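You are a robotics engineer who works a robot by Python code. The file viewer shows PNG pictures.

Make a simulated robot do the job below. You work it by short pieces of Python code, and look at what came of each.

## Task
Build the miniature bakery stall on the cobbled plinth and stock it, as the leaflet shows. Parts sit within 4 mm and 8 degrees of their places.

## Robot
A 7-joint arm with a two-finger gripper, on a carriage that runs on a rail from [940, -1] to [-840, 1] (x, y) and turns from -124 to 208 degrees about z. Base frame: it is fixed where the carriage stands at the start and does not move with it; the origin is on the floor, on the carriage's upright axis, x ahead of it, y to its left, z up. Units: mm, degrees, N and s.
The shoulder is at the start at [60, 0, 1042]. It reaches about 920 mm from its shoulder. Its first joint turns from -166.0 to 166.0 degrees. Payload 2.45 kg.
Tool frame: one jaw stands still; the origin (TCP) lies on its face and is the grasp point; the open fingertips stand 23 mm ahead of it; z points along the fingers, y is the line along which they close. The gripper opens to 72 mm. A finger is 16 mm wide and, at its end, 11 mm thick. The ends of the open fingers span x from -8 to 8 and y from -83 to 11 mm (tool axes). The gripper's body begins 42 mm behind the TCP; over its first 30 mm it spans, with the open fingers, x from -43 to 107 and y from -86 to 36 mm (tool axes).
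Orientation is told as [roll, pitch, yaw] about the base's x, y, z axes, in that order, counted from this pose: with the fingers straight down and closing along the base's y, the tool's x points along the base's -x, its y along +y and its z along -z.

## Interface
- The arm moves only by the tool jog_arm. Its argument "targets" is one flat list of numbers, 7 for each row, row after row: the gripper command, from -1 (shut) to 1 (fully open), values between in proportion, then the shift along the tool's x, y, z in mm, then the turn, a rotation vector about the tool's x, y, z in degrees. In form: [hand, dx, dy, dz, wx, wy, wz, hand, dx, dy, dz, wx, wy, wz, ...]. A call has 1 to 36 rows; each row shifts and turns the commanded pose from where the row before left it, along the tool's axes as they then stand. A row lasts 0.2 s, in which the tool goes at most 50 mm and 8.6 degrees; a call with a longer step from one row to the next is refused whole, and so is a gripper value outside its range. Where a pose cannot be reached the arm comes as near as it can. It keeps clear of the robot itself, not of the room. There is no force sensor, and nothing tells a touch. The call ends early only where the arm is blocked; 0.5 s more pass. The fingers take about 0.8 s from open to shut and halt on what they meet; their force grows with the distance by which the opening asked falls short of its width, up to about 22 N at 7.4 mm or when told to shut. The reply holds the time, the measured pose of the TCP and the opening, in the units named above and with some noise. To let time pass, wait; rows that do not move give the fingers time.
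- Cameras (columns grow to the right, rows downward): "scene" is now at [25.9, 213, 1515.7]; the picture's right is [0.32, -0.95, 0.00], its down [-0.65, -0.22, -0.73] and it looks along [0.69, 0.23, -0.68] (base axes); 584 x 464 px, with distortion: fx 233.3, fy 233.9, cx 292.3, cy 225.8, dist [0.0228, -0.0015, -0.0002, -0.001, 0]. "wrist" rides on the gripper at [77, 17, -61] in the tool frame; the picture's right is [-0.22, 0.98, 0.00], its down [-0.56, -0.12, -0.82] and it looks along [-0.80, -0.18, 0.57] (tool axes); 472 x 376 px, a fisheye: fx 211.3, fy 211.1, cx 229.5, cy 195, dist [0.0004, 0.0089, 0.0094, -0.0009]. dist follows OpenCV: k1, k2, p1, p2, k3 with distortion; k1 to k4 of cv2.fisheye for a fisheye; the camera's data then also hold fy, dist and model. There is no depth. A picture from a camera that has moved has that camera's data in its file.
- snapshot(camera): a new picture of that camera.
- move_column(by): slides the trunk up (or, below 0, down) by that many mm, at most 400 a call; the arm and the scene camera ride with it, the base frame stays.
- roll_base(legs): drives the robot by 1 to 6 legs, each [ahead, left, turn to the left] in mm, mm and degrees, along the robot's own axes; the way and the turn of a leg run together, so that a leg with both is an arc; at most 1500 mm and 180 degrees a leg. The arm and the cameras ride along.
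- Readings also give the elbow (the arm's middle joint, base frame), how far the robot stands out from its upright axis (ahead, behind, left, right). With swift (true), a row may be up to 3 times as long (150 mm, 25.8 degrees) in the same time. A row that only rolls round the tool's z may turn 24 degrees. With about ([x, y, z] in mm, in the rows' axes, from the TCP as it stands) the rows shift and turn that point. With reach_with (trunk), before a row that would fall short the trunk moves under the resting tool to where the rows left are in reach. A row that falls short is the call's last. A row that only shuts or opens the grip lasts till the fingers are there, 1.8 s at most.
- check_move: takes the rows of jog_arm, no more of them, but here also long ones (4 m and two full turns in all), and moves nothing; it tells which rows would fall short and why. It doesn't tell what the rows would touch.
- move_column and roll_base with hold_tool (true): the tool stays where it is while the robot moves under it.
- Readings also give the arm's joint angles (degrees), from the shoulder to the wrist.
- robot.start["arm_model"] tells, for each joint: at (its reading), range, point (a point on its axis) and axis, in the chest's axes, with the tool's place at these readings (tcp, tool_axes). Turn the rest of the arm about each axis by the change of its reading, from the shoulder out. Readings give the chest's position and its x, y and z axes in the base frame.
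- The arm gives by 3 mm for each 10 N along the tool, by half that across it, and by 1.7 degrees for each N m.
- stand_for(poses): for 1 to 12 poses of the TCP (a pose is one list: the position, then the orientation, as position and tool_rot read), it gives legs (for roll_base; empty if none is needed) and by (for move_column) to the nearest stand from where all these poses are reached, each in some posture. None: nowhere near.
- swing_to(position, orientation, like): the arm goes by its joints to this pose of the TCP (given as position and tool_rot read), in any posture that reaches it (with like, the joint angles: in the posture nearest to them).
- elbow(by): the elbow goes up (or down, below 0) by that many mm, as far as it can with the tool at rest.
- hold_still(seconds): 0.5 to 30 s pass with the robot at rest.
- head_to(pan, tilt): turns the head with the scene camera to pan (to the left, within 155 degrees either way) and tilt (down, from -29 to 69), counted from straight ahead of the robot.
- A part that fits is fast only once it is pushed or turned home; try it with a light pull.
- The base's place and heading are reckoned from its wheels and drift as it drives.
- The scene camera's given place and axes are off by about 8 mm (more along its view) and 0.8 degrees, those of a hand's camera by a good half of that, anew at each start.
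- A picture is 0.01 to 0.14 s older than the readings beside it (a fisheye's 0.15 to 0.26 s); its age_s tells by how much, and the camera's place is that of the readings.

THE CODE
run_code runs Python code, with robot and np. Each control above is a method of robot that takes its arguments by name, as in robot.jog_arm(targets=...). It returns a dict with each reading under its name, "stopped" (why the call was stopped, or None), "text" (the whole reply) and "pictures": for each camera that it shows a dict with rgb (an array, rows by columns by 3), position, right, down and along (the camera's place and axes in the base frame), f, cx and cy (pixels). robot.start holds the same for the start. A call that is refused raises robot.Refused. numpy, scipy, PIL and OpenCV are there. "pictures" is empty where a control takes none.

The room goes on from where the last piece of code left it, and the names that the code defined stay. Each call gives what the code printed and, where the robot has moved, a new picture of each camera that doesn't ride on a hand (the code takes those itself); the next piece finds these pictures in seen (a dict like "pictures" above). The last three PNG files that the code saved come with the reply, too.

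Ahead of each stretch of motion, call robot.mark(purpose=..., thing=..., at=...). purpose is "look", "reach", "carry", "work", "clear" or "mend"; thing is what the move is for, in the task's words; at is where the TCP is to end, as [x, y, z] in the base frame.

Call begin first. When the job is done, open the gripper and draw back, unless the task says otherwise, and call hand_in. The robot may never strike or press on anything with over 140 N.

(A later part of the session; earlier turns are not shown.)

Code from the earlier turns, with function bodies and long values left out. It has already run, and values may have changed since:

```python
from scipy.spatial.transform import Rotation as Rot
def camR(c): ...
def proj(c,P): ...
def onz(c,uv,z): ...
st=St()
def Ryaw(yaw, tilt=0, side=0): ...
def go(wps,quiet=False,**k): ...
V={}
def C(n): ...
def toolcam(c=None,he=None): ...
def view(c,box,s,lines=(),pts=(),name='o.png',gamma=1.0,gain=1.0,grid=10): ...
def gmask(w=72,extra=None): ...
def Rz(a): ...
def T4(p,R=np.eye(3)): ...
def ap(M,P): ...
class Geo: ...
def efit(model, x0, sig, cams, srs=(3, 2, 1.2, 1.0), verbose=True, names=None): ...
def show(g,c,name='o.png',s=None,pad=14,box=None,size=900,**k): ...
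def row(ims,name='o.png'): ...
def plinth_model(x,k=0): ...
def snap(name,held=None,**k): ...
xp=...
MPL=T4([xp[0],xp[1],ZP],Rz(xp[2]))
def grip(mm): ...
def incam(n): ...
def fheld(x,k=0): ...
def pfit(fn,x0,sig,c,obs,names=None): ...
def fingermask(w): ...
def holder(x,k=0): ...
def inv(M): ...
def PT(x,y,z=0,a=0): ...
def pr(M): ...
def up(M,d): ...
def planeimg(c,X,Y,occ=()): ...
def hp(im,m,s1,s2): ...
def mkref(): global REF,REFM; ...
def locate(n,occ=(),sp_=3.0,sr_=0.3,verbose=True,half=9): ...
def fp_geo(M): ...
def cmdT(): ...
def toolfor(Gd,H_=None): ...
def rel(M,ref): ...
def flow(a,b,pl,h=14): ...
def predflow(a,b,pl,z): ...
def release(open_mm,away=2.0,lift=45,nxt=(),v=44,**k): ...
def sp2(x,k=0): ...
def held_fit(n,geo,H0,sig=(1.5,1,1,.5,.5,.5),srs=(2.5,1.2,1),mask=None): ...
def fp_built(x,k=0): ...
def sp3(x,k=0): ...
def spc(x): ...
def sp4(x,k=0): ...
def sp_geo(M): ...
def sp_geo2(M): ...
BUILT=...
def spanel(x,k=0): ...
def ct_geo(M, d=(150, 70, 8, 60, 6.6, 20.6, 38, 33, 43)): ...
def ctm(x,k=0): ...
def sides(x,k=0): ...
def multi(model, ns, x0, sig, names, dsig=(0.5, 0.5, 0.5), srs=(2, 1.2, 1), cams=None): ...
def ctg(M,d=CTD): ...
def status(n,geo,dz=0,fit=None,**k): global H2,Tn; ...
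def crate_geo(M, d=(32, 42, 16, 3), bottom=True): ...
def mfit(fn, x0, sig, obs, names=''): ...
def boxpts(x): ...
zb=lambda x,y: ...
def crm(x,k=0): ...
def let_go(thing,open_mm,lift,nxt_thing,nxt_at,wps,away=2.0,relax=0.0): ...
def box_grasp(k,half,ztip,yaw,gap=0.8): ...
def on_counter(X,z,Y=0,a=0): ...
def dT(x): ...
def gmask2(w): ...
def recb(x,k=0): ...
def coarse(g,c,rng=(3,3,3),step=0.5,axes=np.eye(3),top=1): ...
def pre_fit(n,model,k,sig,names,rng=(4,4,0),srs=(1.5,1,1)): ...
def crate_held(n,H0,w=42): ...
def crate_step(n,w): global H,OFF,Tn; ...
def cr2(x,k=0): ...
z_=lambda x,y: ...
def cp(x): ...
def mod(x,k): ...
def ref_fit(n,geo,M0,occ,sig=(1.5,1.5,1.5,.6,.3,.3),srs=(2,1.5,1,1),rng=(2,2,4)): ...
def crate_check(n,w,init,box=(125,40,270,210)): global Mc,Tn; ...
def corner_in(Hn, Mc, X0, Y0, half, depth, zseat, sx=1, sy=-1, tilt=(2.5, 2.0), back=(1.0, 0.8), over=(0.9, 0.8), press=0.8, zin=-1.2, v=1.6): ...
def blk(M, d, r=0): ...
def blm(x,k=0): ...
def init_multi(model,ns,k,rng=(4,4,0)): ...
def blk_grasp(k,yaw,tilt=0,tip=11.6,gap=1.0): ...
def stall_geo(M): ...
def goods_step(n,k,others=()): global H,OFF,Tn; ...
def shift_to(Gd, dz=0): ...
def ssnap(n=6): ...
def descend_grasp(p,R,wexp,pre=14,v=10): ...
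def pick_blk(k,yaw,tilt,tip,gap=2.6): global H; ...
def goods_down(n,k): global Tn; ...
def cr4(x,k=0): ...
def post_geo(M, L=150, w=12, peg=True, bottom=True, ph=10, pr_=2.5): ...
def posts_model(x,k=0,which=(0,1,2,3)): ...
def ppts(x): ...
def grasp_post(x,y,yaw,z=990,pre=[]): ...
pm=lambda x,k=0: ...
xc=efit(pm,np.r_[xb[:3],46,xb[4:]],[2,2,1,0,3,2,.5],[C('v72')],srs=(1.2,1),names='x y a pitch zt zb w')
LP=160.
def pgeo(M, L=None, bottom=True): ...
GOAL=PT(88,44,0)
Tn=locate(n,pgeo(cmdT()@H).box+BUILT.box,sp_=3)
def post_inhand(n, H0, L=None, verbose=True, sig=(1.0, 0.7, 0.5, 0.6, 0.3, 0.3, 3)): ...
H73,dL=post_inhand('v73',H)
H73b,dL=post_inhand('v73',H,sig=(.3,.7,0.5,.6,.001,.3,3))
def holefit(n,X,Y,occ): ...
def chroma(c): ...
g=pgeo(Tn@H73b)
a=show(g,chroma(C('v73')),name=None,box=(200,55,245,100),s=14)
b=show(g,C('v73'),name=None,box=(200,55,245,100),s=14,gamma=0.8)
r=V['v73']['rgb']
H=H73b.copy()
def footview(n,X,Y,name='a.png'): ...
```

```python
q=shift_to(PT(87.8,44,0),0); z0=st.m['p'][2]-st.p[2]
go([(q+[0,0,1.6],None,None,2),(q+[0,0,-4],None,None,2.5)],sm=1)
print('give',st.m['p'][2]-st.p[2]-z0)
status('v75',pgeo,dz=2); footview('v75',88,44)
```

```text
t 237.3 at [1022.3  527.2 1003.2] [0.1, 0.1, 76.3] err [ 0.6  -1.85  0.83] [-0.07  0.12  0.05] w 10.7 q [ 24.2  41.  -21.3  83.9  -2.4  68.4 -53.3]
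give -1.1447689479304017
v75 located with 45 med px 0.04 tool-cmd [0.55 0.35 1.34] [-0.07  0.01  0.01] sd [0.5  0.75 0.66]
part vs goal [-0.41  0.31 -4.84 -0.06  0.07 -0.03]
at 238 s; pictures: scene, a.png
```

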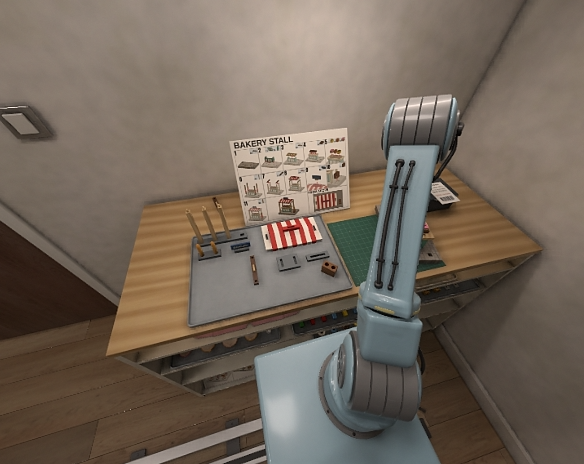

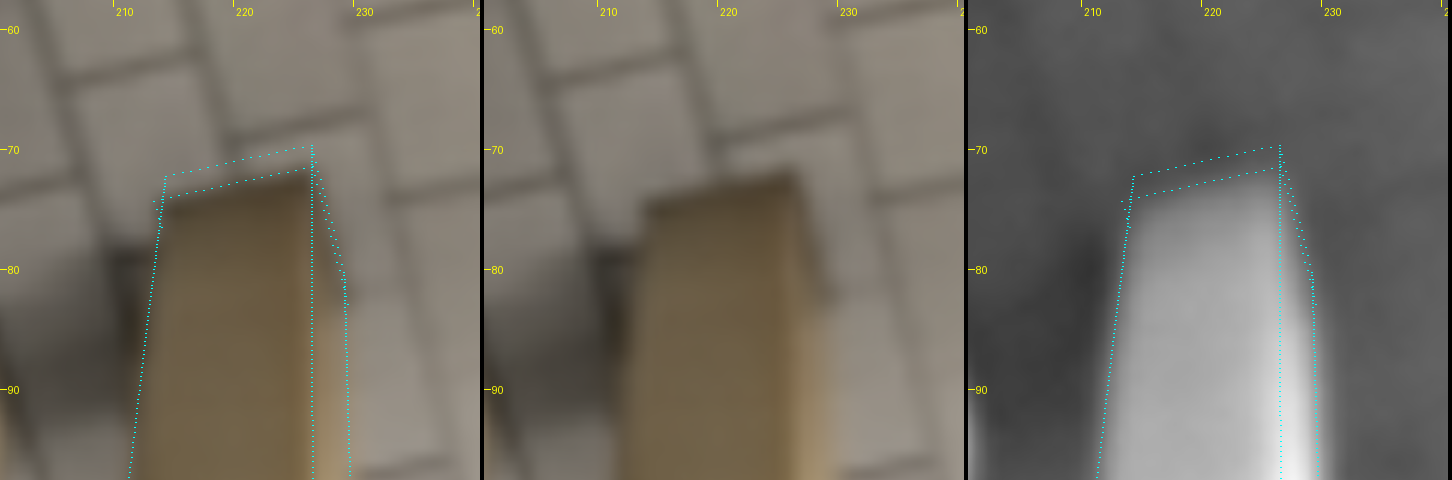

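```python
robot.mark(purpose='work',thing='first post',at=(st.p+[0,0,-9]).tolist())
go([(st.p+[0,0,-9],None,None,3)],sm=1)
status('v76',pgeo,dz=3); post_inhand('v76',H,sig=(.01,.01,2,.01,.01,.01,.01))
```

```text
t 238.8 at [1023.3  527.6  996.8] [0.1, 0.1, 76.3] err [ 1.6  -1.45  3.43] [-0.07  0.12  0.05] w 10.7 q [ 24.3  41.4 -21.1  84.3  -1.9  67.4 -53.2]
v76 located with 45 med px 0.04 tool-cmd [0.53 0.11 3.98] [ 0.01 -0.03  0.01] sd [0.47 0.69 0.64]
part vs goal [ -0.44   0.22 -11.2   -0.08  -0.01  -0.03]
dx=0.00(0.01) dy=-0.00(0.01) dz=0.34(0.09) rx=0.00(0.01) ry=0.00(0.01) rz=-0.00(0.01) dL=0.00(0.01)
  n,med px: [(156, 0.2)]
at 239 s; pictures: scene
```

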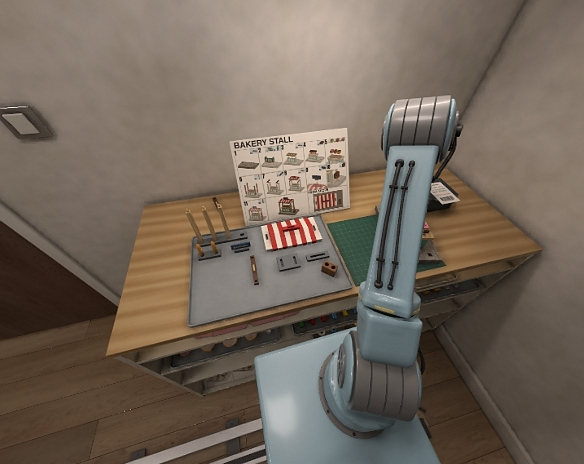

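```python
go([(st.p+[0,0,-3],None,None,2.5)],sm=1)
status('v77',pgeo,dz=6.5); post_inhand('v77',H,sig=(.01,.01,2,.01,.01,.01,.01))
```

```text
t 240.0 at [1023.3  527.4  996.8] [0.0, 0.0, 76.3] err [ 1.6  -1.65  6.43] [0.   0.   0.05] w 10.7 q [ 24.3  41.4 -21.1  84.4  -1.8  67.2 -53.1]
v77 located with 46 med px 0.04 tool-cmd [0.5  0.05 7.06] [ 0.02 -0.07  0.01] sd [0.47 0.7  0.65]
part vs goal [ -0.45   0.17 -11.12  -0.11  -0.04  -0.03]
dx=0.00(0.01) dy=-0.00(0.01) dz=0.34(0.09) rx=0.00(0.01) ry=0.00(0.01) rz=-0.00(0.01) dL=0.00(0.01)
  n,med px: [(158, 0.19)]
at 241 s; pictures: scene
```

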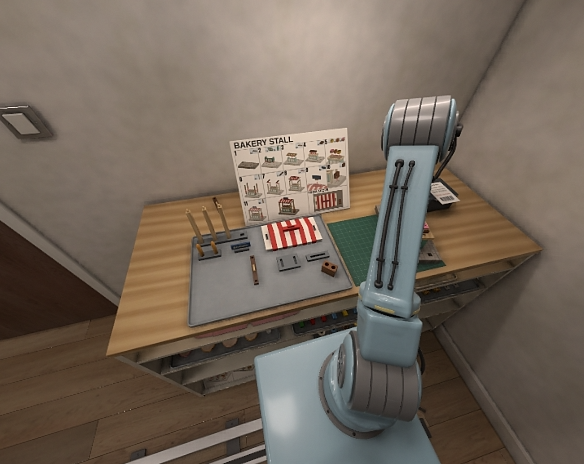

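```python
POSTS=Geo()
def addpost(X,Y):
    g=pgeo(PT(X,Y,-11.5)); POSTS.seg+=g.seg; POSTS.box+=g.box; BUILT.box+=g.box
addpost(88,44)
x2=478.2-46
let_go('first post',32,68,'second post',[x2-6,571.2,990],[([960,535,1085],None),([510,562,1085],Ryaw(90)),([x2-8.6,571.2,1056],Ryaw(90),None,30),([x2-8.6,571.2,1002],None,None,22),([x2-6,571.2,990],None,None,10)],away=2.2,relax=5.2)
assert st.m['p'][2]-st.p[2]<5.5
grip(0); snap('v78')
```

```text
t 247.3 at [427.4 570.7 992.6] [0.1, -0.3, 89.8] err [ 1.2 -0.5  2.6] [ 0.3  0.1 -0.2] w 31.9 q [-33.4  39.7 -12.7  86.6  -7.6  63.9   1.9]
t 248.1 at [427.3 570.7 992.6] [0.0, -0.3, 89.8] err [ 1.1 -0.5  2.6] [ 0.3 -0.  -0.2] w 10.8 q [-33.5  39.7 -12.7  86.6  -7.6  63.9   1.9]
at 249 s; pictures: scene, v78.png
```

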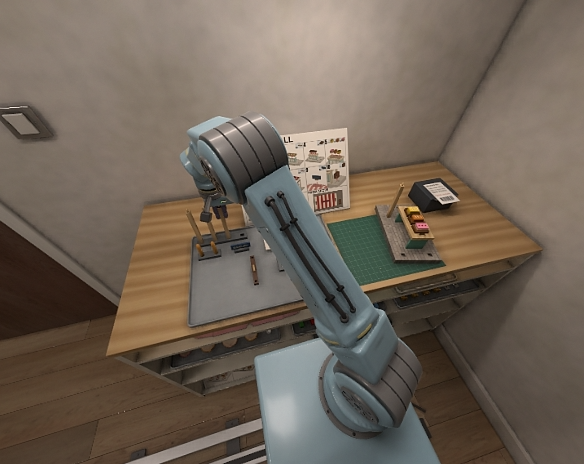

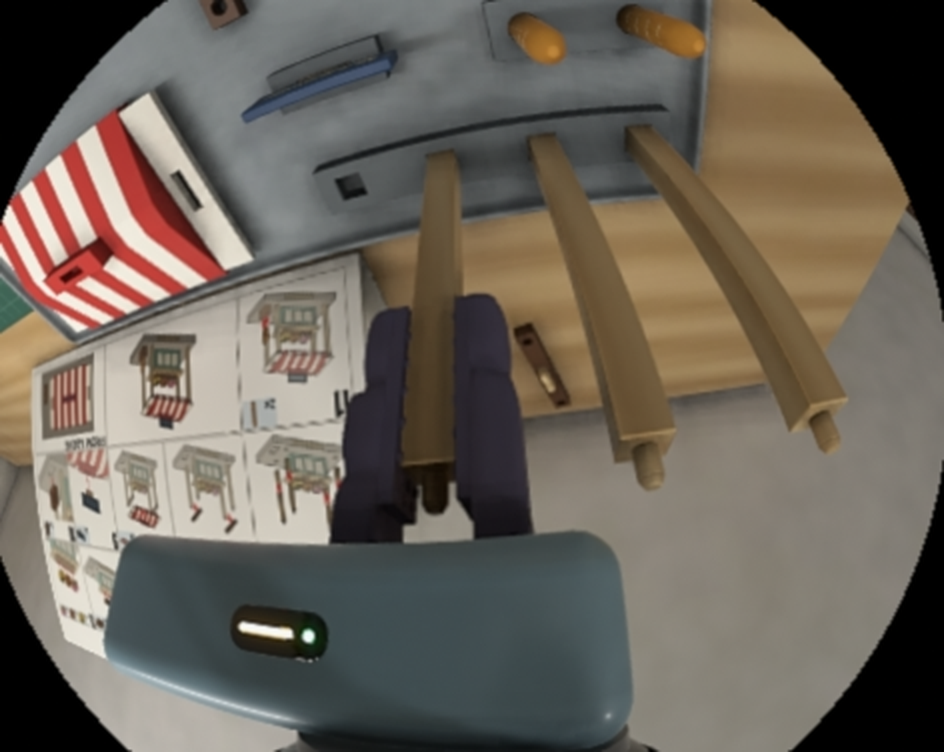

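```python
V['v78']['mask']=gmask(12)
xd=efit(lambda x,k=0: posts_model(x,k,(2,3)),xc,[2,2,0,0,3,0,0],[C('v78')],srs=(2,1.2,1),names='x y a pitch zt zb w')
HP1=H.copy()
H=HP1.copy(); H[:3,3]=[0.5+(571.2-xd[1])-(571.7-xc[1]),-5.35,137.3-(xd[4]-xc[4])]; print(H[:3,3])
GOAL=PT(88,-44,0); OFF=np.eye(4)
p,R=pr(toolfor(up(GOAL,2.5)))
robot.mark(purpose='carry',thing='second post',at=(p-[0,0,15]).tolist())
p0=st.p.copy(); via=lambda X,Y,z:np.r_[PT(X,Y)[:2,3],z]
go([(p0+[0,0,14],None,None,9),(p0+[0,0,50],None,None,25),([510,556,1085],None),(via(25,110,1128),R),(via(40,10,1128),R),(np.r_[p[:2],1124],R,None,32),(p+[0,0,14],R,None,30),(p,R,None,10)],sm=1.5)
status('v79',pgeo,dz=1.5); footview('v79',88,-44); view(C('v79'),(0,0,472,376),2,name='b.png')
```

```text
x=478.30(0.04) y=570.70(0.07) zt=1013.10(0.07)
  n,med px: [(503, 0.17)]
[  0.16  -5.35 136.98]
t 254.1 at [1108.4  506.  1012.2] [0.3, -0.1, 76.3] err [ 0.49 -1.92  1.16] [0.16 0.22 0.01] w 10.8 q [ 31.6  46.4 -24.8  72.4  -1.8  77.2 -64.9]
v79 located with 37 med px 0.07 tool-cmd [0.61 0.17 1.73] [ 0.04  0.18 -0.07] sd [1.01 0.9  0.63]
part vs goal [ 0.3  -0.11  4.21  0.18  0.   -0.07]
at 255 s; pictures: scene, a.png, b.png
```

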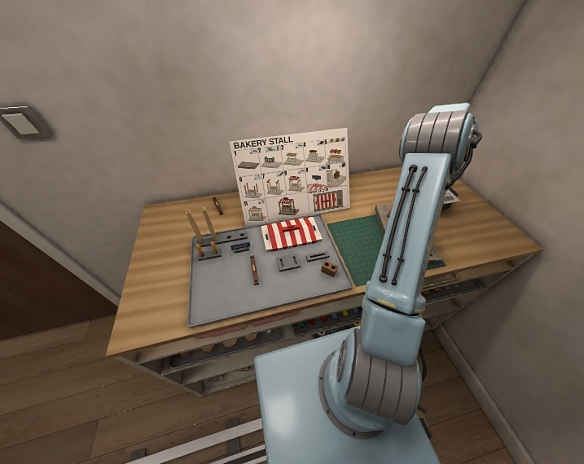

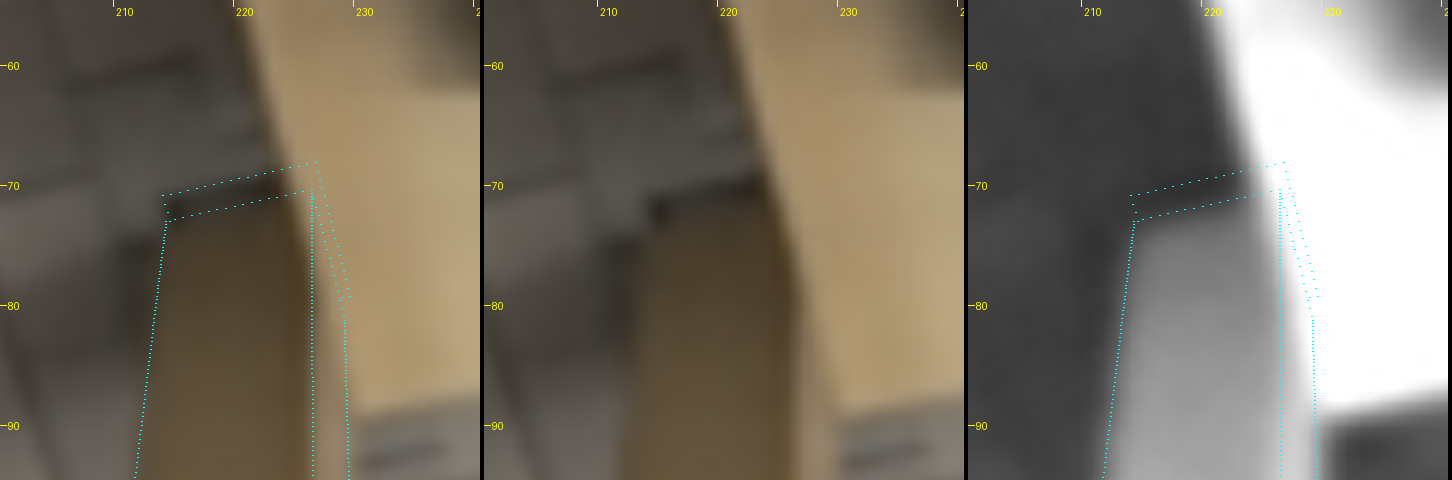

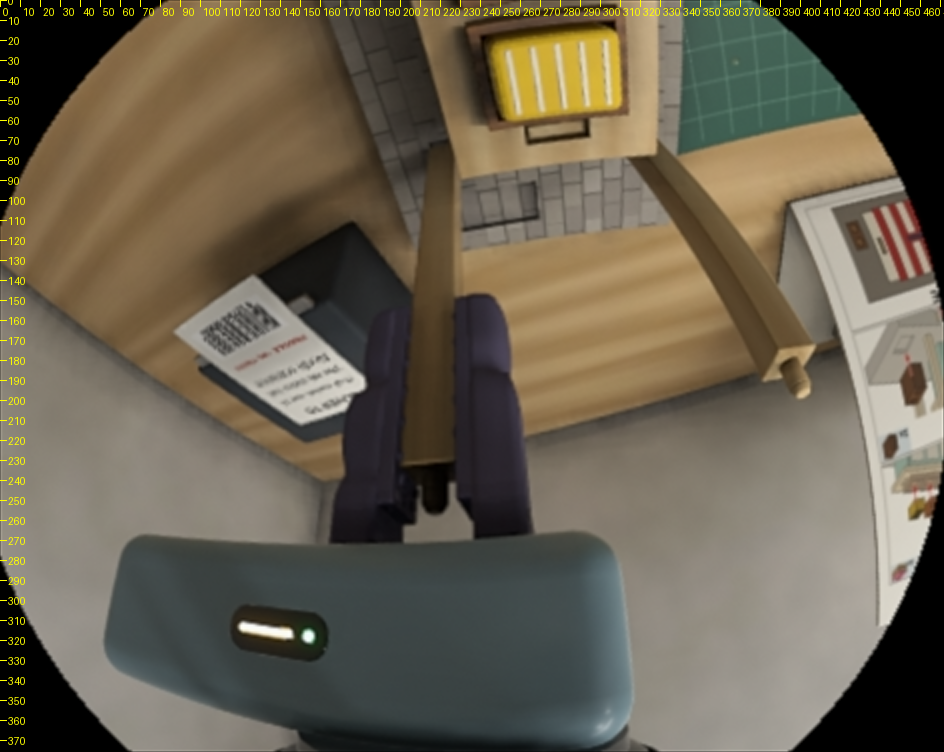

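```python
def footedge(n,u0=217,u1=221):
    r=V[n]['rgb']; k=((r[...,0]-r[...,2]))[:,u0:u1].mean(1); lo=k[66:70].min(); hi=k[76:79].mean(); vv=np.arange(69,78); 
    v=np.interp((lo+hi)/2,np.maximum.accumulate(k[69:78]),vv)
    kk=(r[...,0]-r[...,2])[76:82].mean(0); lo=kk[208:211].min(); hi=kk[217:220].mean(); u=np.interp((lo+hi)/2,np.maximum.accumulate(kk[210:219]),np.arange(210,219))
    return round(u,2),round(v,2)
print([(n,footedge(n)) for n in ('v73','v74','v79')])
for n,Hh in (('v74',T4([0.5,-5.35,137.3],H[:3,:3])),('v79',H)): print(proj(incam(n),ap(Hh,[[-5.9,0,0]])))
def post_enter(X,Y,n):
    q=shift_to(PT(X,Y,0),0); z0=st.m['p'][2]-st.p[2]
    go([(q+[0,0,1.8],None,None,2.5),(q+[0,0,-4],None,None,2.5)],sm=1)
    print('give',st.m['p'][2]-st.p[2]-z0)
    status(n,pgeo,dz=2)
post_enter(88,-44,'v80')
```

```text
[('v73', (np.float64(213.65), np.float64(72.51))), ('v74', (np.float64(213.64), np.float64(73.01))), ('v79', (np.float64(213.7), np.float64(73.03)))]
[[220.33  71.22]]
[[220.41  71.65]]
t 255.8 at [1109.8  505.9 1004.1] [0.3, -0.1, 76.3] err [ 2.07 -1.76  1.27] [0.16 0.22 0.01] w 10.8 q [ 31.7  46.8 -24.6  73.1  -1.1  75.9 -64.6]
give 0.011344520878651565
v80 located with 36 med px 0.05 tool-cmd [0.34 0.25 1.93] [ 0.03  0.11 -0.12] sd [0.89 0.85 0.62]
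part vs goal [ 0.03  0.13 -3.8   0.12 -0.   -0.12]
at 256 s; pictures: scene
```

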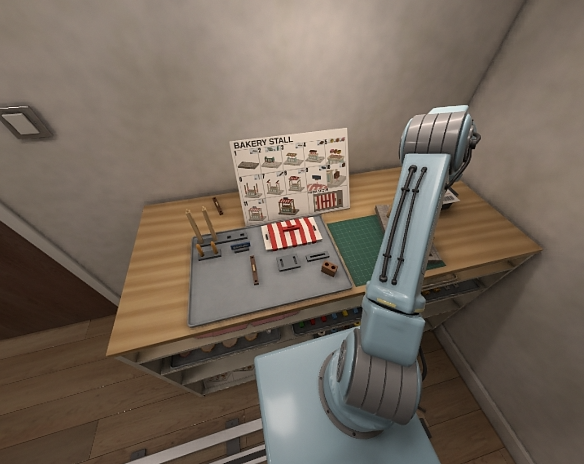

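```python
def post_press(thing,n):
    d=rel(Tn@H,GOAL)[2]; t=st.p+[0,0,-(11.3+d)-4.0]
    robot.mark(purpose='work',thing=thing,at=t.tolist())
    go([(t,None,None,3.2)],sm=1); status(n,pgeo,dz=5.5)
post_press('second post','v81')
```

```text
t 257.5 at [1108.2  505.6  997.6] [0.3, -0.2, 76.2] err [ 0.47 -2.06  6.27] [ 0.25  0.2  -0.09] w 10.8 q [ 31.7  47.2 -24.4  73.6  -0.6  74.7 -64.3]
v81 located with 37 med px 0.06 tool-cmd [0.49 0.16 6.92] [ 0.06  0.07 -0.12] sd [0.83 0.83 0.61]
part vs goal [  0.06  -0.13 -10.31   0.09  -0.04  -0.12]
at 258 s; pictures: scene
```

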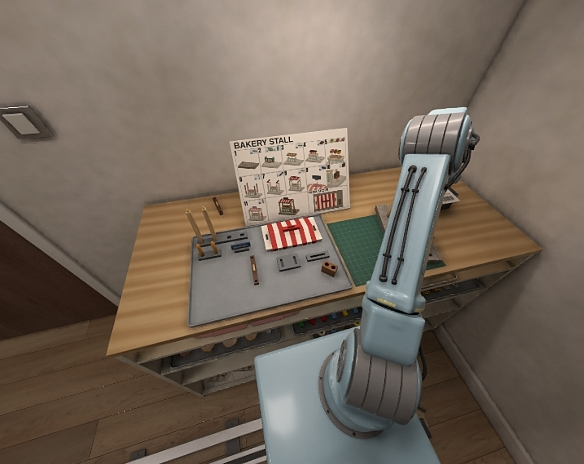

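```python
def stand_fit(n,X,Y,zs=148.7,verbose=True):
    def mod(x,k):
        # leaning post: foot fixed in its hole, top at X+x0,Y+x1
        R=Rot.from_rotvec([-x[1]/155,x[0]/155,0]).as_matrix()@Rz(x[3])
        g=post_geo(PT(X+x[0],Y+x[1],zs+x[2])@T4([0,0,0],R),L=140,w=11.8,bottom=False,ph=11,pr_=3); g.box+=[b for b in BUILT.box if not any(b[0] is q[0] for q in POSTS.box)]; return g
    c=C(n); c['mask']=gmask(V[n]['m']['w'])
    x=efit(mod,[0,0,0,0],[1.5,1.5,2,1],[c],srs=(3,2,1.2,1),names='dX dY dZ rz',verbose=verbose); return x,mod(x,0)
for n in ('v79','v81'): x,g=stand_fit(n,88,44)
Hh,_=post_inhand('v81',H,sig=(.01,.01,2,.01,.01,.01,.01)); print(rel(Tn@Hh,GOAL)[2]+160)
show(g,C('v81'),name='a.png')
```

```text
dX=0.53(0.50) dY=1.25(0.39) dZ=-0.75(0.38) rz=-2.13(0.42)
  n,med px: [(188, 0.13)]
dX=0.67(0.50) dY=1.25(0.38) dZ=-0.41(0.27) rz=-2.17(0.36)
  n,med px: [(210, 0.12)]
dx=0.00(0.01) dy=-0.00(0.01) dz=0.00(0.07) rx=0.00(0.01) ry=0.00(0.01) rz=-0.00(0.01) dL=-0.00(0.01)
  n,med px: [(128, 0.22)]
149.69333869227307
at 258 s; pictures: a.png
```

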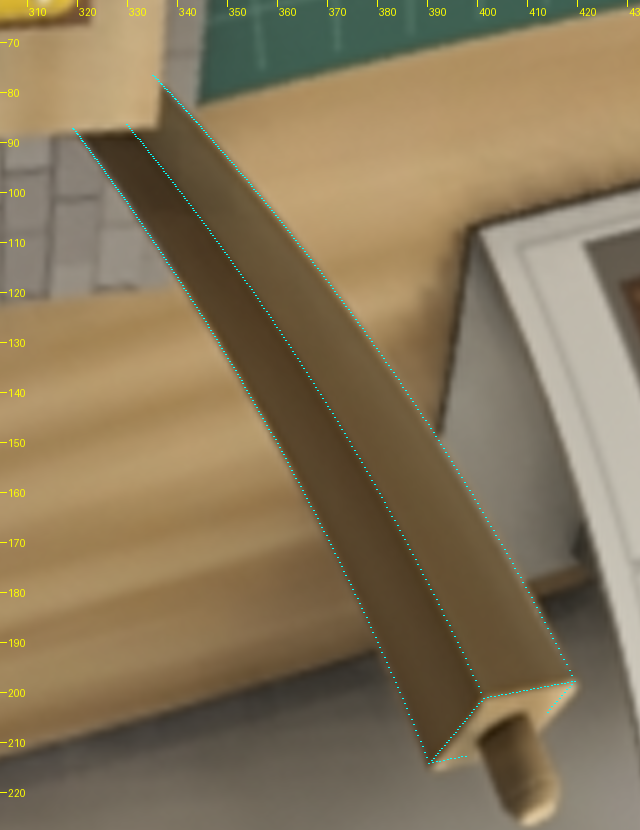

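```python
addpost(88,-44)
def next_post(prev,thing,x,y,first):
    let_go(prev,32,68,thing,[x-6,y,990],[(first,None),([x+80,560,1085],Ryaw(90)),([x-8.6,y,1056],Ryaw(90),None,30),([x-8.6,y,1002],None,None,22),([x-6,y,990],None,None,10)],away=2.2,relax=4.6)
    assert st.m['p'][2]-st.p[2]<5.5
    grip(0)
next_post('second post','third post',478.2-92,571.0,[1050,512,1090]); snap('v82')
```

```text
t 265.4 at [380.4 570.4 992.8] [0.2, -0.4, 89.8] err [ 0.2 -0.6  2.8] [ 0.4  0.2 -0.2] w 31.7 q [-38.3  42.7 -14.9  81.   -6.6  67.5   3.5]
t 266.2 at [380.6 570.4 992.7] [0.2, -0.4, 89.8] err [ 0.4 -0.6  2.7] [ 0.4  0.2 -0.2] w 10.7 q [-38.3  42.7 -15.   81.   -6.6  67.6   3.5]
at 267 s; pictures: scene, v82.png
```

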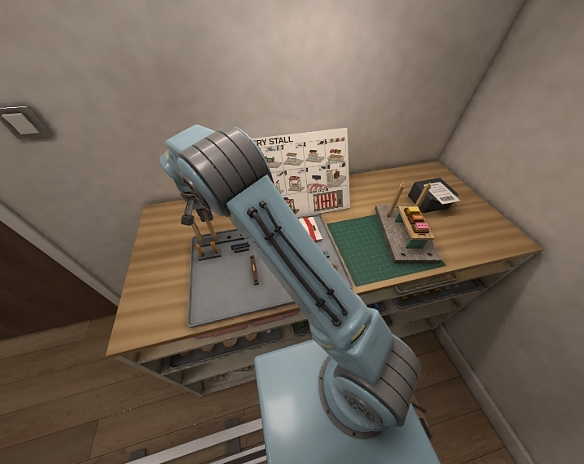

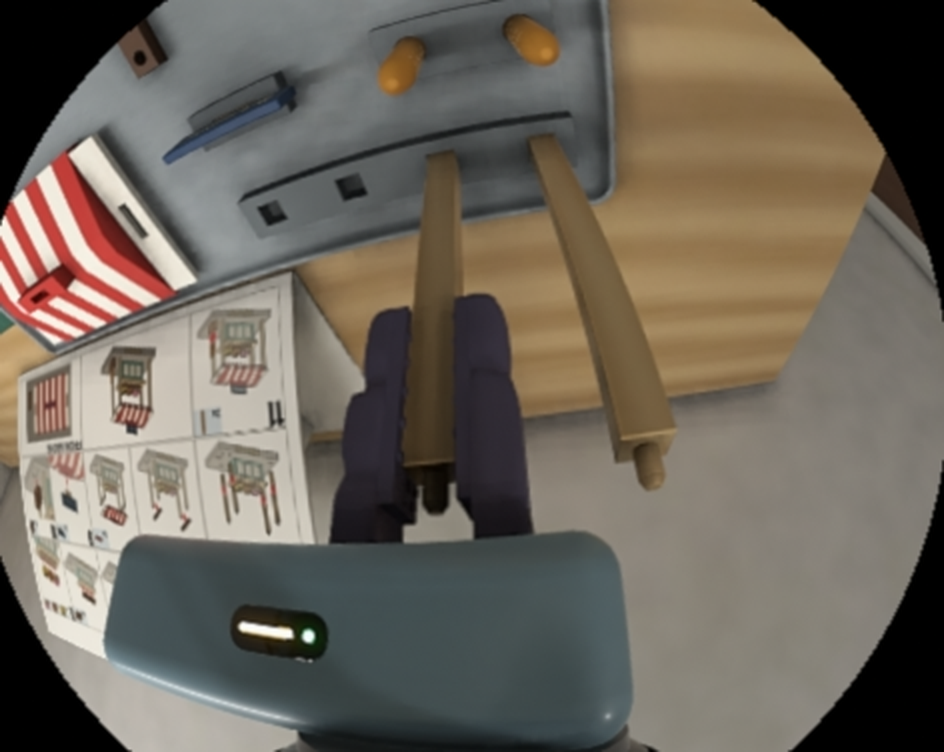

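```python
V['v82']['mask']=gmask(12)
xd=efit(lambda x,k=0: posts_model(x,k,(3,)),xc,[2,2,0,0,3,0,0],[C('v82')],srs=(2,1.2,1),names='x y a pitch zt zb w')
H=HP1.copy(); H[:3,3]=[0.5+(571.0-xd[1])-(571.7-xc[1]),-5.35,137.3-(xd[4]-xc[4])]; print(H[:3,3])
GOAL=PT(-88,-44,0); OFF=np.eye(4)
p,R=pr(toolfor(up(GOAL,3.0)))
robot.mark(purpose='carry',thing='third post',at=(p-[0,0,15]).tolist())
p0=st.p.copy()
go([(p0+[0,0,14],None,None,9),(p0+[0,0,55],None,None,25),([460,550,1090],None),(via(-112,50,1085),R),(np.r_[p[:2]-MPL[:2,0]*3,1050],R,None,34),(p+[0,0,14],R,None,26),(p,R,None,10)],sm=1.5)
status('v83',pgeo,dz=1.5); footview('v83',-88,-44); print(footedge('v83'))
```

```text
x=478.21(0.05) y=570.46(0.17) zt=1013.13(0.10)
  n,med px: [(262, 0.17)]
[  0.2   -5.35 136.96]
t 272.0 at [1065.9  334.9 1011.2] [0.4, -0.4, 76.4] err [-0.19 -2.1  -0.32] [0.47 0.25 0.11] w 10.7 q [ 29.7  29.8 -35.2 107.8   7.3  57.8 -77.1]
v83 located with 38 med px 0.05 tool-cmd [0.65 0.06 0.41] [ 0.01  0.28 -0.17] sd [1.29 0.85 0.73]
part vs goal [ 0.06  0.04  3.39  0.27  0.06 -0.17]
(np.float64(214.01), np.float64(73.53))
at 273 s; pictures: scene, a.png
```

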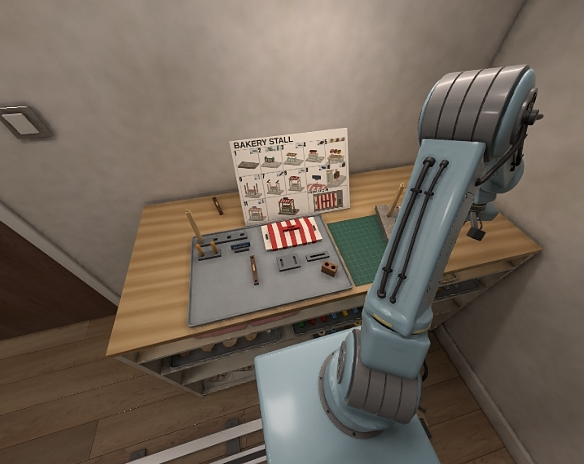

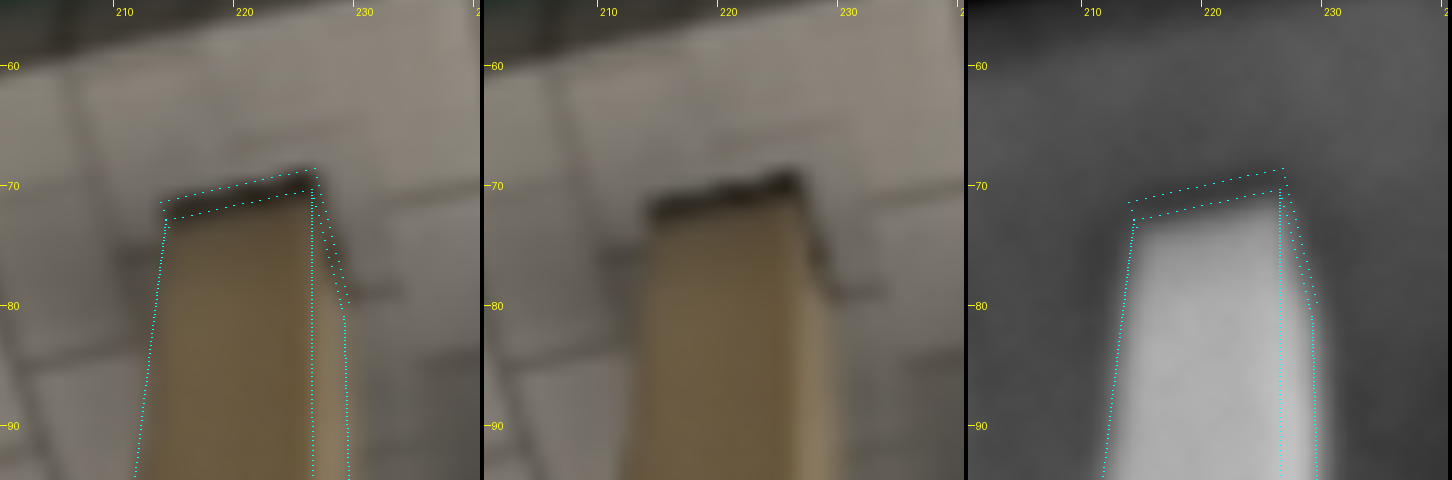

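```python
H[:3,3]+=[-0.3,0.2,0]
post_enter(-88,-44,'v84')
if rel(Tn@H,GOAL)[2]<-3: post_press('third post','v85')
```

```text
t 273.5 at [1066.2  334.4 1004.1] [0.4, 0.0, 76.3] err [-0.04 -2.2  -0.03] [0.08 0.34 0.  ] w 10.7 q [ 29.9  30.5 -34.8 108.2   8.1  56.8 -77.1]
give -0.008330357502245533
v84 located with 38 med px 0.06 tool-cmd [0.18 0.17 0.58] [-0.04  0.24 -0.13] sd [1.18 0.82 0.72]
part vs goal [-0.1   0.36 -3.83  0.22  0.1  -0.13]
t 275.2 at [1066.8  334.5  998.9] [0.3, -0.1, 76.5] err [ 0.56 -2.1   6.24] [0.16 0.22 0.21] w 10.7 q [ 30.4  31.2 -34.3 108.5   8.9  55.6 -77.2]
v85 located with 38 med px 0.04 tool-cmd [0.69 0.13 4.65] [ 0.    0.23 -0.09] sd [1.11 0.77 0.7 ]
part vs goal [  0.1   -0.15 -11.22   0.22   0.05  -0.09]
at 276 s; pictures: scene
```

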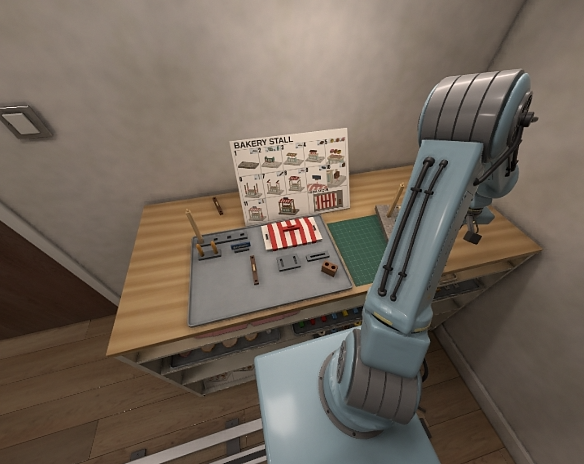

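```python
addpost(-88,-44)
next_post('third post','fourth post',478.2-138,570.8,[1010,355,1088]); snap('v86')
```

```text
t 283.2 at [336.9 570.3 992.4] [0.2, -0.1, 89.8] err [ 2.7 -0.5  2.4] [ 0.1  0.2 -0.2] w 32.4 q [-42.6  46.5 -17.4  74.   -5.7  72.4   4.6]
t 284.0 at [337.1 570.2 992.5] [0.1, -0.1, 89.8] err [ 2.9 -0.6  2.5] [ 0.1  0.1 -0.2] w 10.5 q [-42.6  46.5 -17.5  74.   -5.7  72.4   4.6]
at 285 s; pictures: scene, v86.png
```

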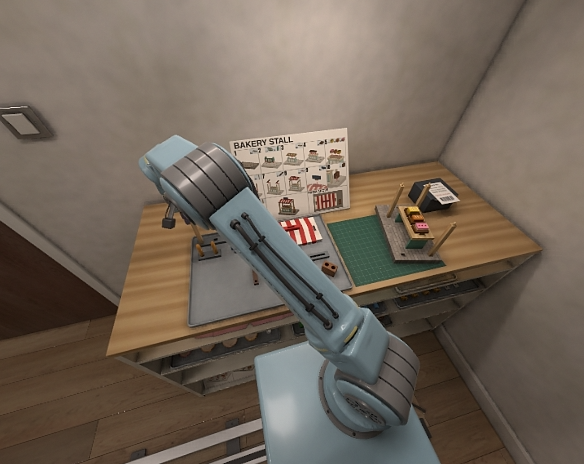

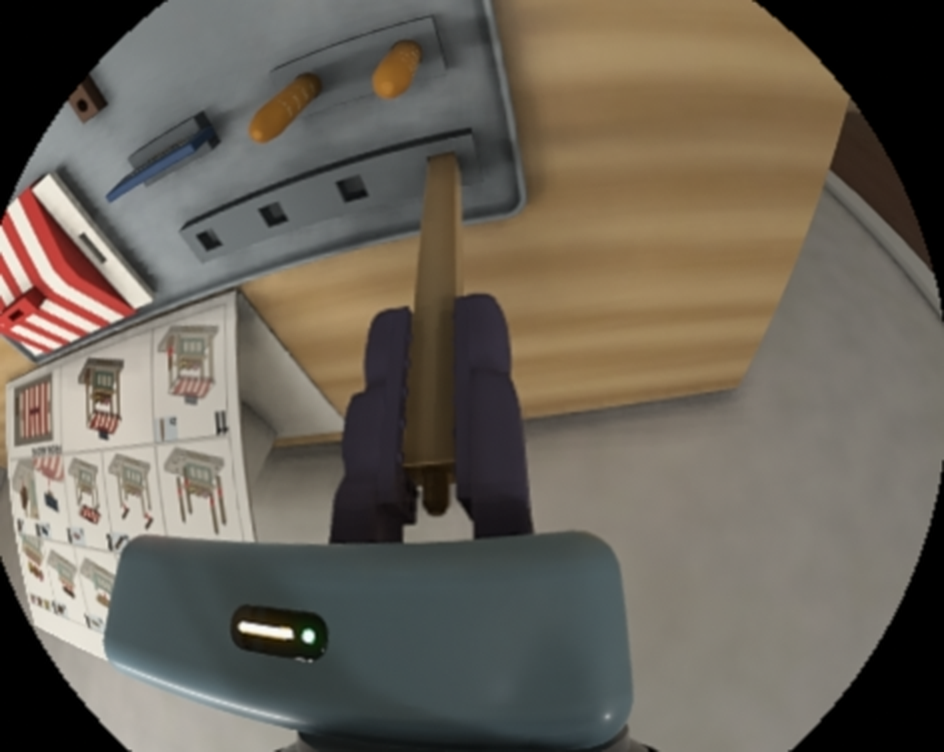

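```python
H=HP1.copy(); H[:3,3]=[-0.6,-5.0,136.7]
GOAL=PT(-88,44,0); OFF=np.eye(4)
p,R=pr(toolfor(up(GOAL,3.0)))
robot.mark(purpose='carry',thing='fourth post',at=(p-[0,0,15]).tolist())
p0=st.p.copy()
go([(p0+[0,0,14],None,None,9),(p0+[0,0,55],None,None,25),([420,552,1088],None),(via(-92,115,1070),R),(np.r_[p[:2],1046],R,None,34),(p+[0,0,14],R,None,26),(p,R,None,10)],sm=1.5)
status('v87',pgeo,dz=1.0); footview('v87',-88,44); print(footedge('v87')); post_inhand('v87',H,sig=(.01,.01,2,.01,.01,.01,.01))
```

```text
t 289.8 at [ 980.1  354.2 1013.9] [0.0, -0.2, 76.4] err [-0.66 -2.85  2.64] [ 0.18 -0.1   0.1 ] w 10.5 q [ 17.4  23.5 -36.4 118.    6.3  51.7 -64.9]
v87 located with 26 med px 0.05 tool-cmd [0.02 0.01 2.22] [0.01 0.08 0.01] sd [1.03 0.85 0.7 ]
part vs goal [-0.01  0.18  5.21  0.08  0.01  0.01]
(np.float64(214.29), np.float64(73.74))
dx=0.00(0.01) dy=-0.00(0.01) dz=-0.52(0.66) rx=0.00(0.01) ry=0.00(0.01) rz=-0.00(0.01) dL=-0.00(0.01)
  n,med px: [(153, 0.3)]
at 290 s; pictures: scene, a.png
```

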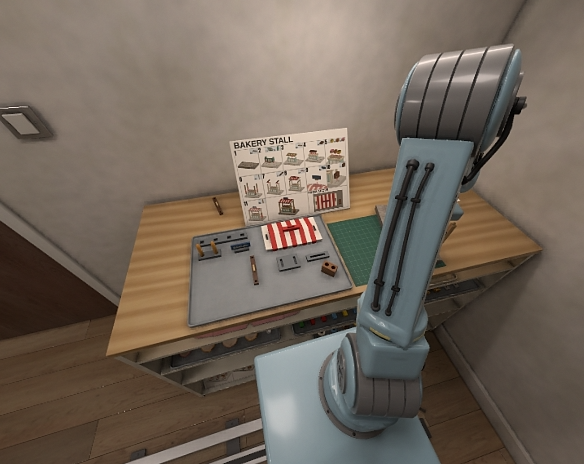

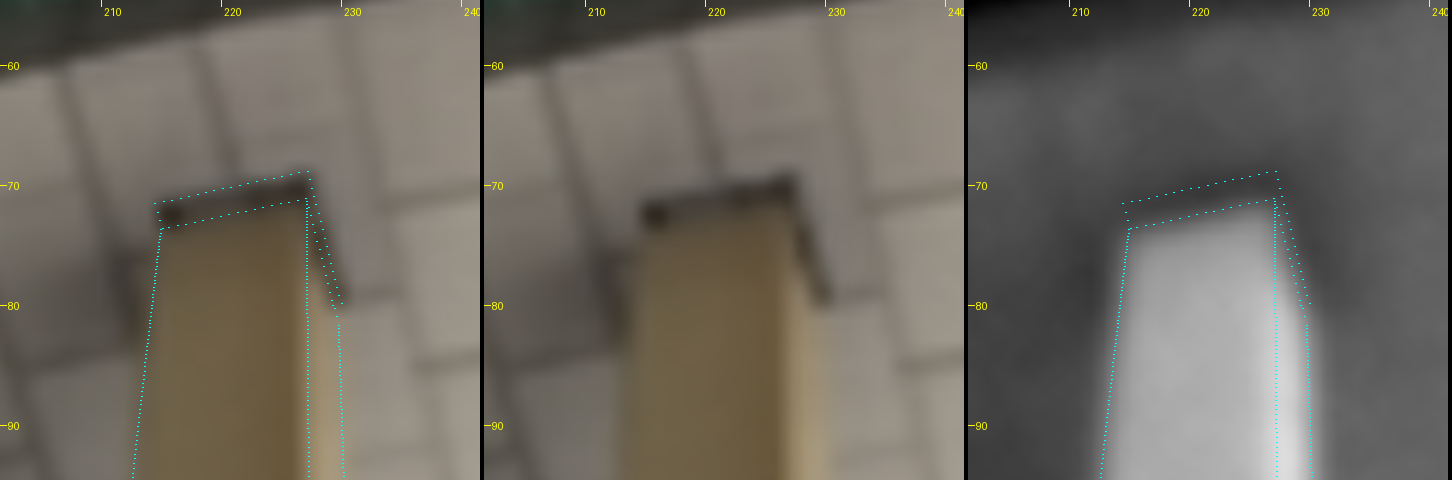

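```python
H[:3,3]=[-0.3,-5.1,136.5]
post_enter(-88,44,'v88')
if rel(Tn@H,GOAL)[2]<-3: post_press('fourth post','v89')
view(C(list(V)[-1]),(0,0,472,376),2,name='b.png')
```

```text
t 291.3 at [ 980.7  355.  1004.6] [0.0, -0.1, 76.2] err [-0.21 -2.33  2.75] [ 0.09 -0.07 -0.1 ] w 10.5 q [ 18.1  24.4 -35.7 118.5   7.6  50.3 -65.3]
give 0.413477626219219
v88 located with 24 med px 0.06 tool-cmd [-0.02 -0.44  2.31] [-0.01  0.05  0.03] sd [0.97 0.86 0.69]
part vs goal [-0.49 -0.15 -3.91  0.05  0.03  0.03]
t 293.1 at [981.4 355.4 998.1] [-0.1, 0.0, 76.2] err [ 0.49 -1.93  7.65] [-0.04 -0.15 -0.1 ] w 10.5 q [ 18.5  25.3 -35.2 118.7   8.4  49.4 -65.4]
v89 located with 23 med px 0.07 tool-cmd [ 0.16 -0.17  7.9 ] [-0.05  0.04  0.  ] sd [0.94 0.88 0.69]
part vs goal [-0.27 -0.32 -9.71  0.02  0.06  0.  ]
at 294 s; pictures: scene, b.png
```

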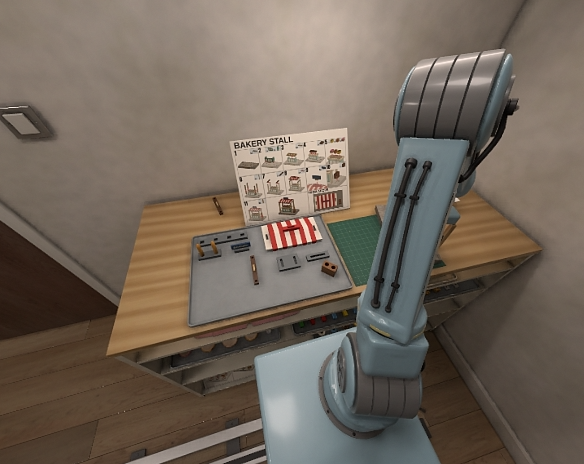

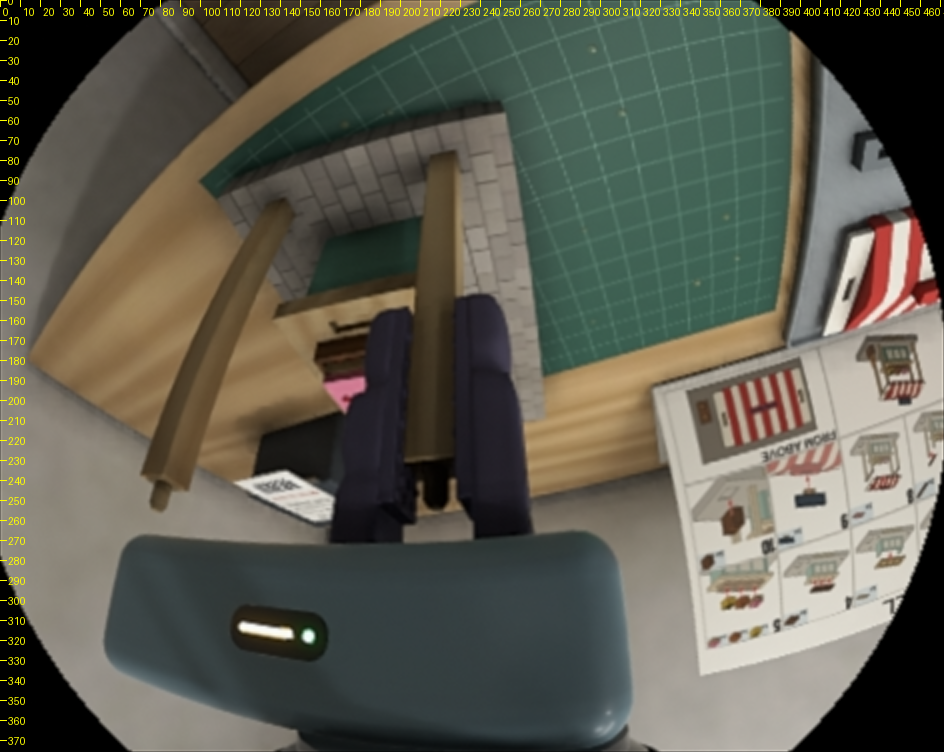

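```python
x,g=stand_fit('v89',-88,-44)
def topedge(n):
    r=V[n]['rgb'].mean(2)[:,208:220].mean(1); d=-np.gradient(r); j=222+np.argmax(d[222:240]); return round(j+0.5*(d[j-1]-d[j+1])/(d[j-1]-2*d[j]+d[j+1]),2)
print([(n,topedge(n)) for n in ['v72','v73','v77','v78','v79','v81','v82','v83','v85','v86','v87','v88','v89']])
row([view(C(n),(195,215,235,262),7,name=None) for n in ('v77','v81','v85','v87','v89')],'a.png')
```

```text
dX=-0.12(0.39) dY=-0.29(0.54) dZ=-0.77(0.22) rz=0.43(0.44)
  n,med px: [(220, 0.09)]
[('v72', np.float64(232.0)), ('v73', np.float64(232.04)), ('v77', np.float64(232.04)), ('v78', np.float64(231.43)), ('v79', np.float64(231.54)), ('v81', np.float64(231.57)), ('v82', np.float64(231.93)), ('v83', np.float64(232.04)), ('v85', np.float64(232.06)), ('v86', np.float64(232.17)), ('v87', np.float64(229.77)), ('v88', np.float64(229.76)), ('v89', np.float64(229.84))]
at 294 s; pictures: a.png
```

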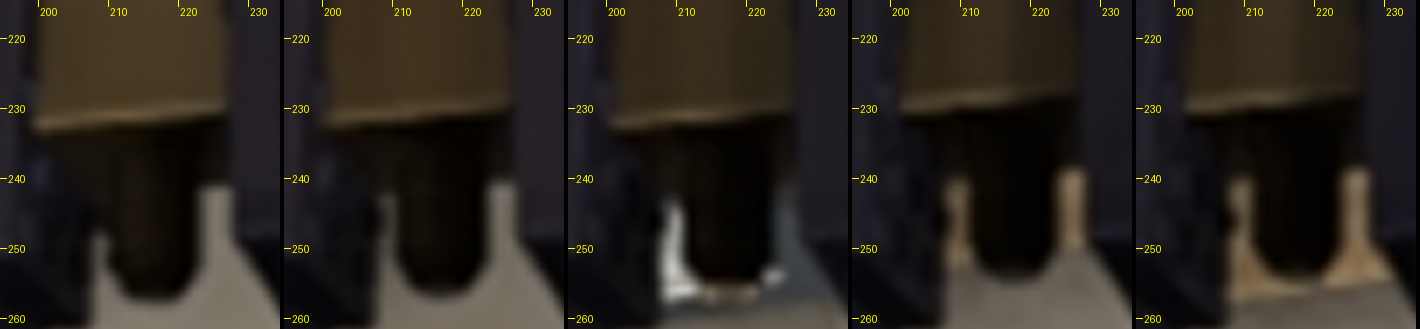

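```python
addpost(-88,44)
row([view(C('v78'),(245,152,297,212),11,name=None,gamma=.8),view(C('v71'),(268,118,316,178),11,name=None,gamma=.8)],'a.png')
row([view(C('v82'),(120,120,200,280),6,name=None),view(C('v86'),(95,130,185,280),6,name=None)],'b.png')
for n in V:
    c=C(n); P=np.array([500,426,860.]); uv=proj(c,[P])[0]; d=np.linalg.norm(np.array(c['position'])-P); v=(P-c['position'])@camR(c).T
    if 0<uv[0]<472 and 0<uv[1]<265 and v[2]>0 and d<300: print(n,uv,d,c['position'])
tc=toolcam()
for uv in ([62,272],[300,266],[52,325],[316,345]): print(uv,onz(tc,uv,-42))
```

```text
v20 [368.29  79.04] 214.79550243985042 [ 610.2   342.63 1024.45]
v27 [324.58  79.48] 195.60049731234844 [ 566.2   343.33 1024.45]
v32 [221.33 210.84] 246.6727037738283 [ 324.77  479.8  1025.07]
v33 [211.84 242.26] 209.4751997750915 [314.43 483.9  938.05]
v37 [318.46 143.6 ] 175.63616876703472 [382.63 377.8  981.45]
v41 [125.04 207.97] 265.68270316368944 [366.42 231.21 981.65]
v54 [303.11 260.12] 277.15587549502175 [ 657.45  254.83 1010.75]
v57 [293.6  178.32] 210.9424736068337 [464.02 261.56 987.13]
v59 [259.61 184.27] 207.37120610649484 [432.4  275.1  985.14]
v66 [198.3  201.51] 231.57478960043883 [654.54 307.23 985.05]
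v86 [20.32 16.66] 271.33883109580216 [ 316.4   489.43 1049.45]
[62, 272] [[  -0.87 -106.37  -42.  ]]
[300, 266] [[ 10.59  26.49 -42.  ]]
[52, 325] [[169.71 150.59 -42.  ]]
[316, 345] [[211.98  -2.69 -42.  ]]
at 294 s; pictures: a.png, b.png
```

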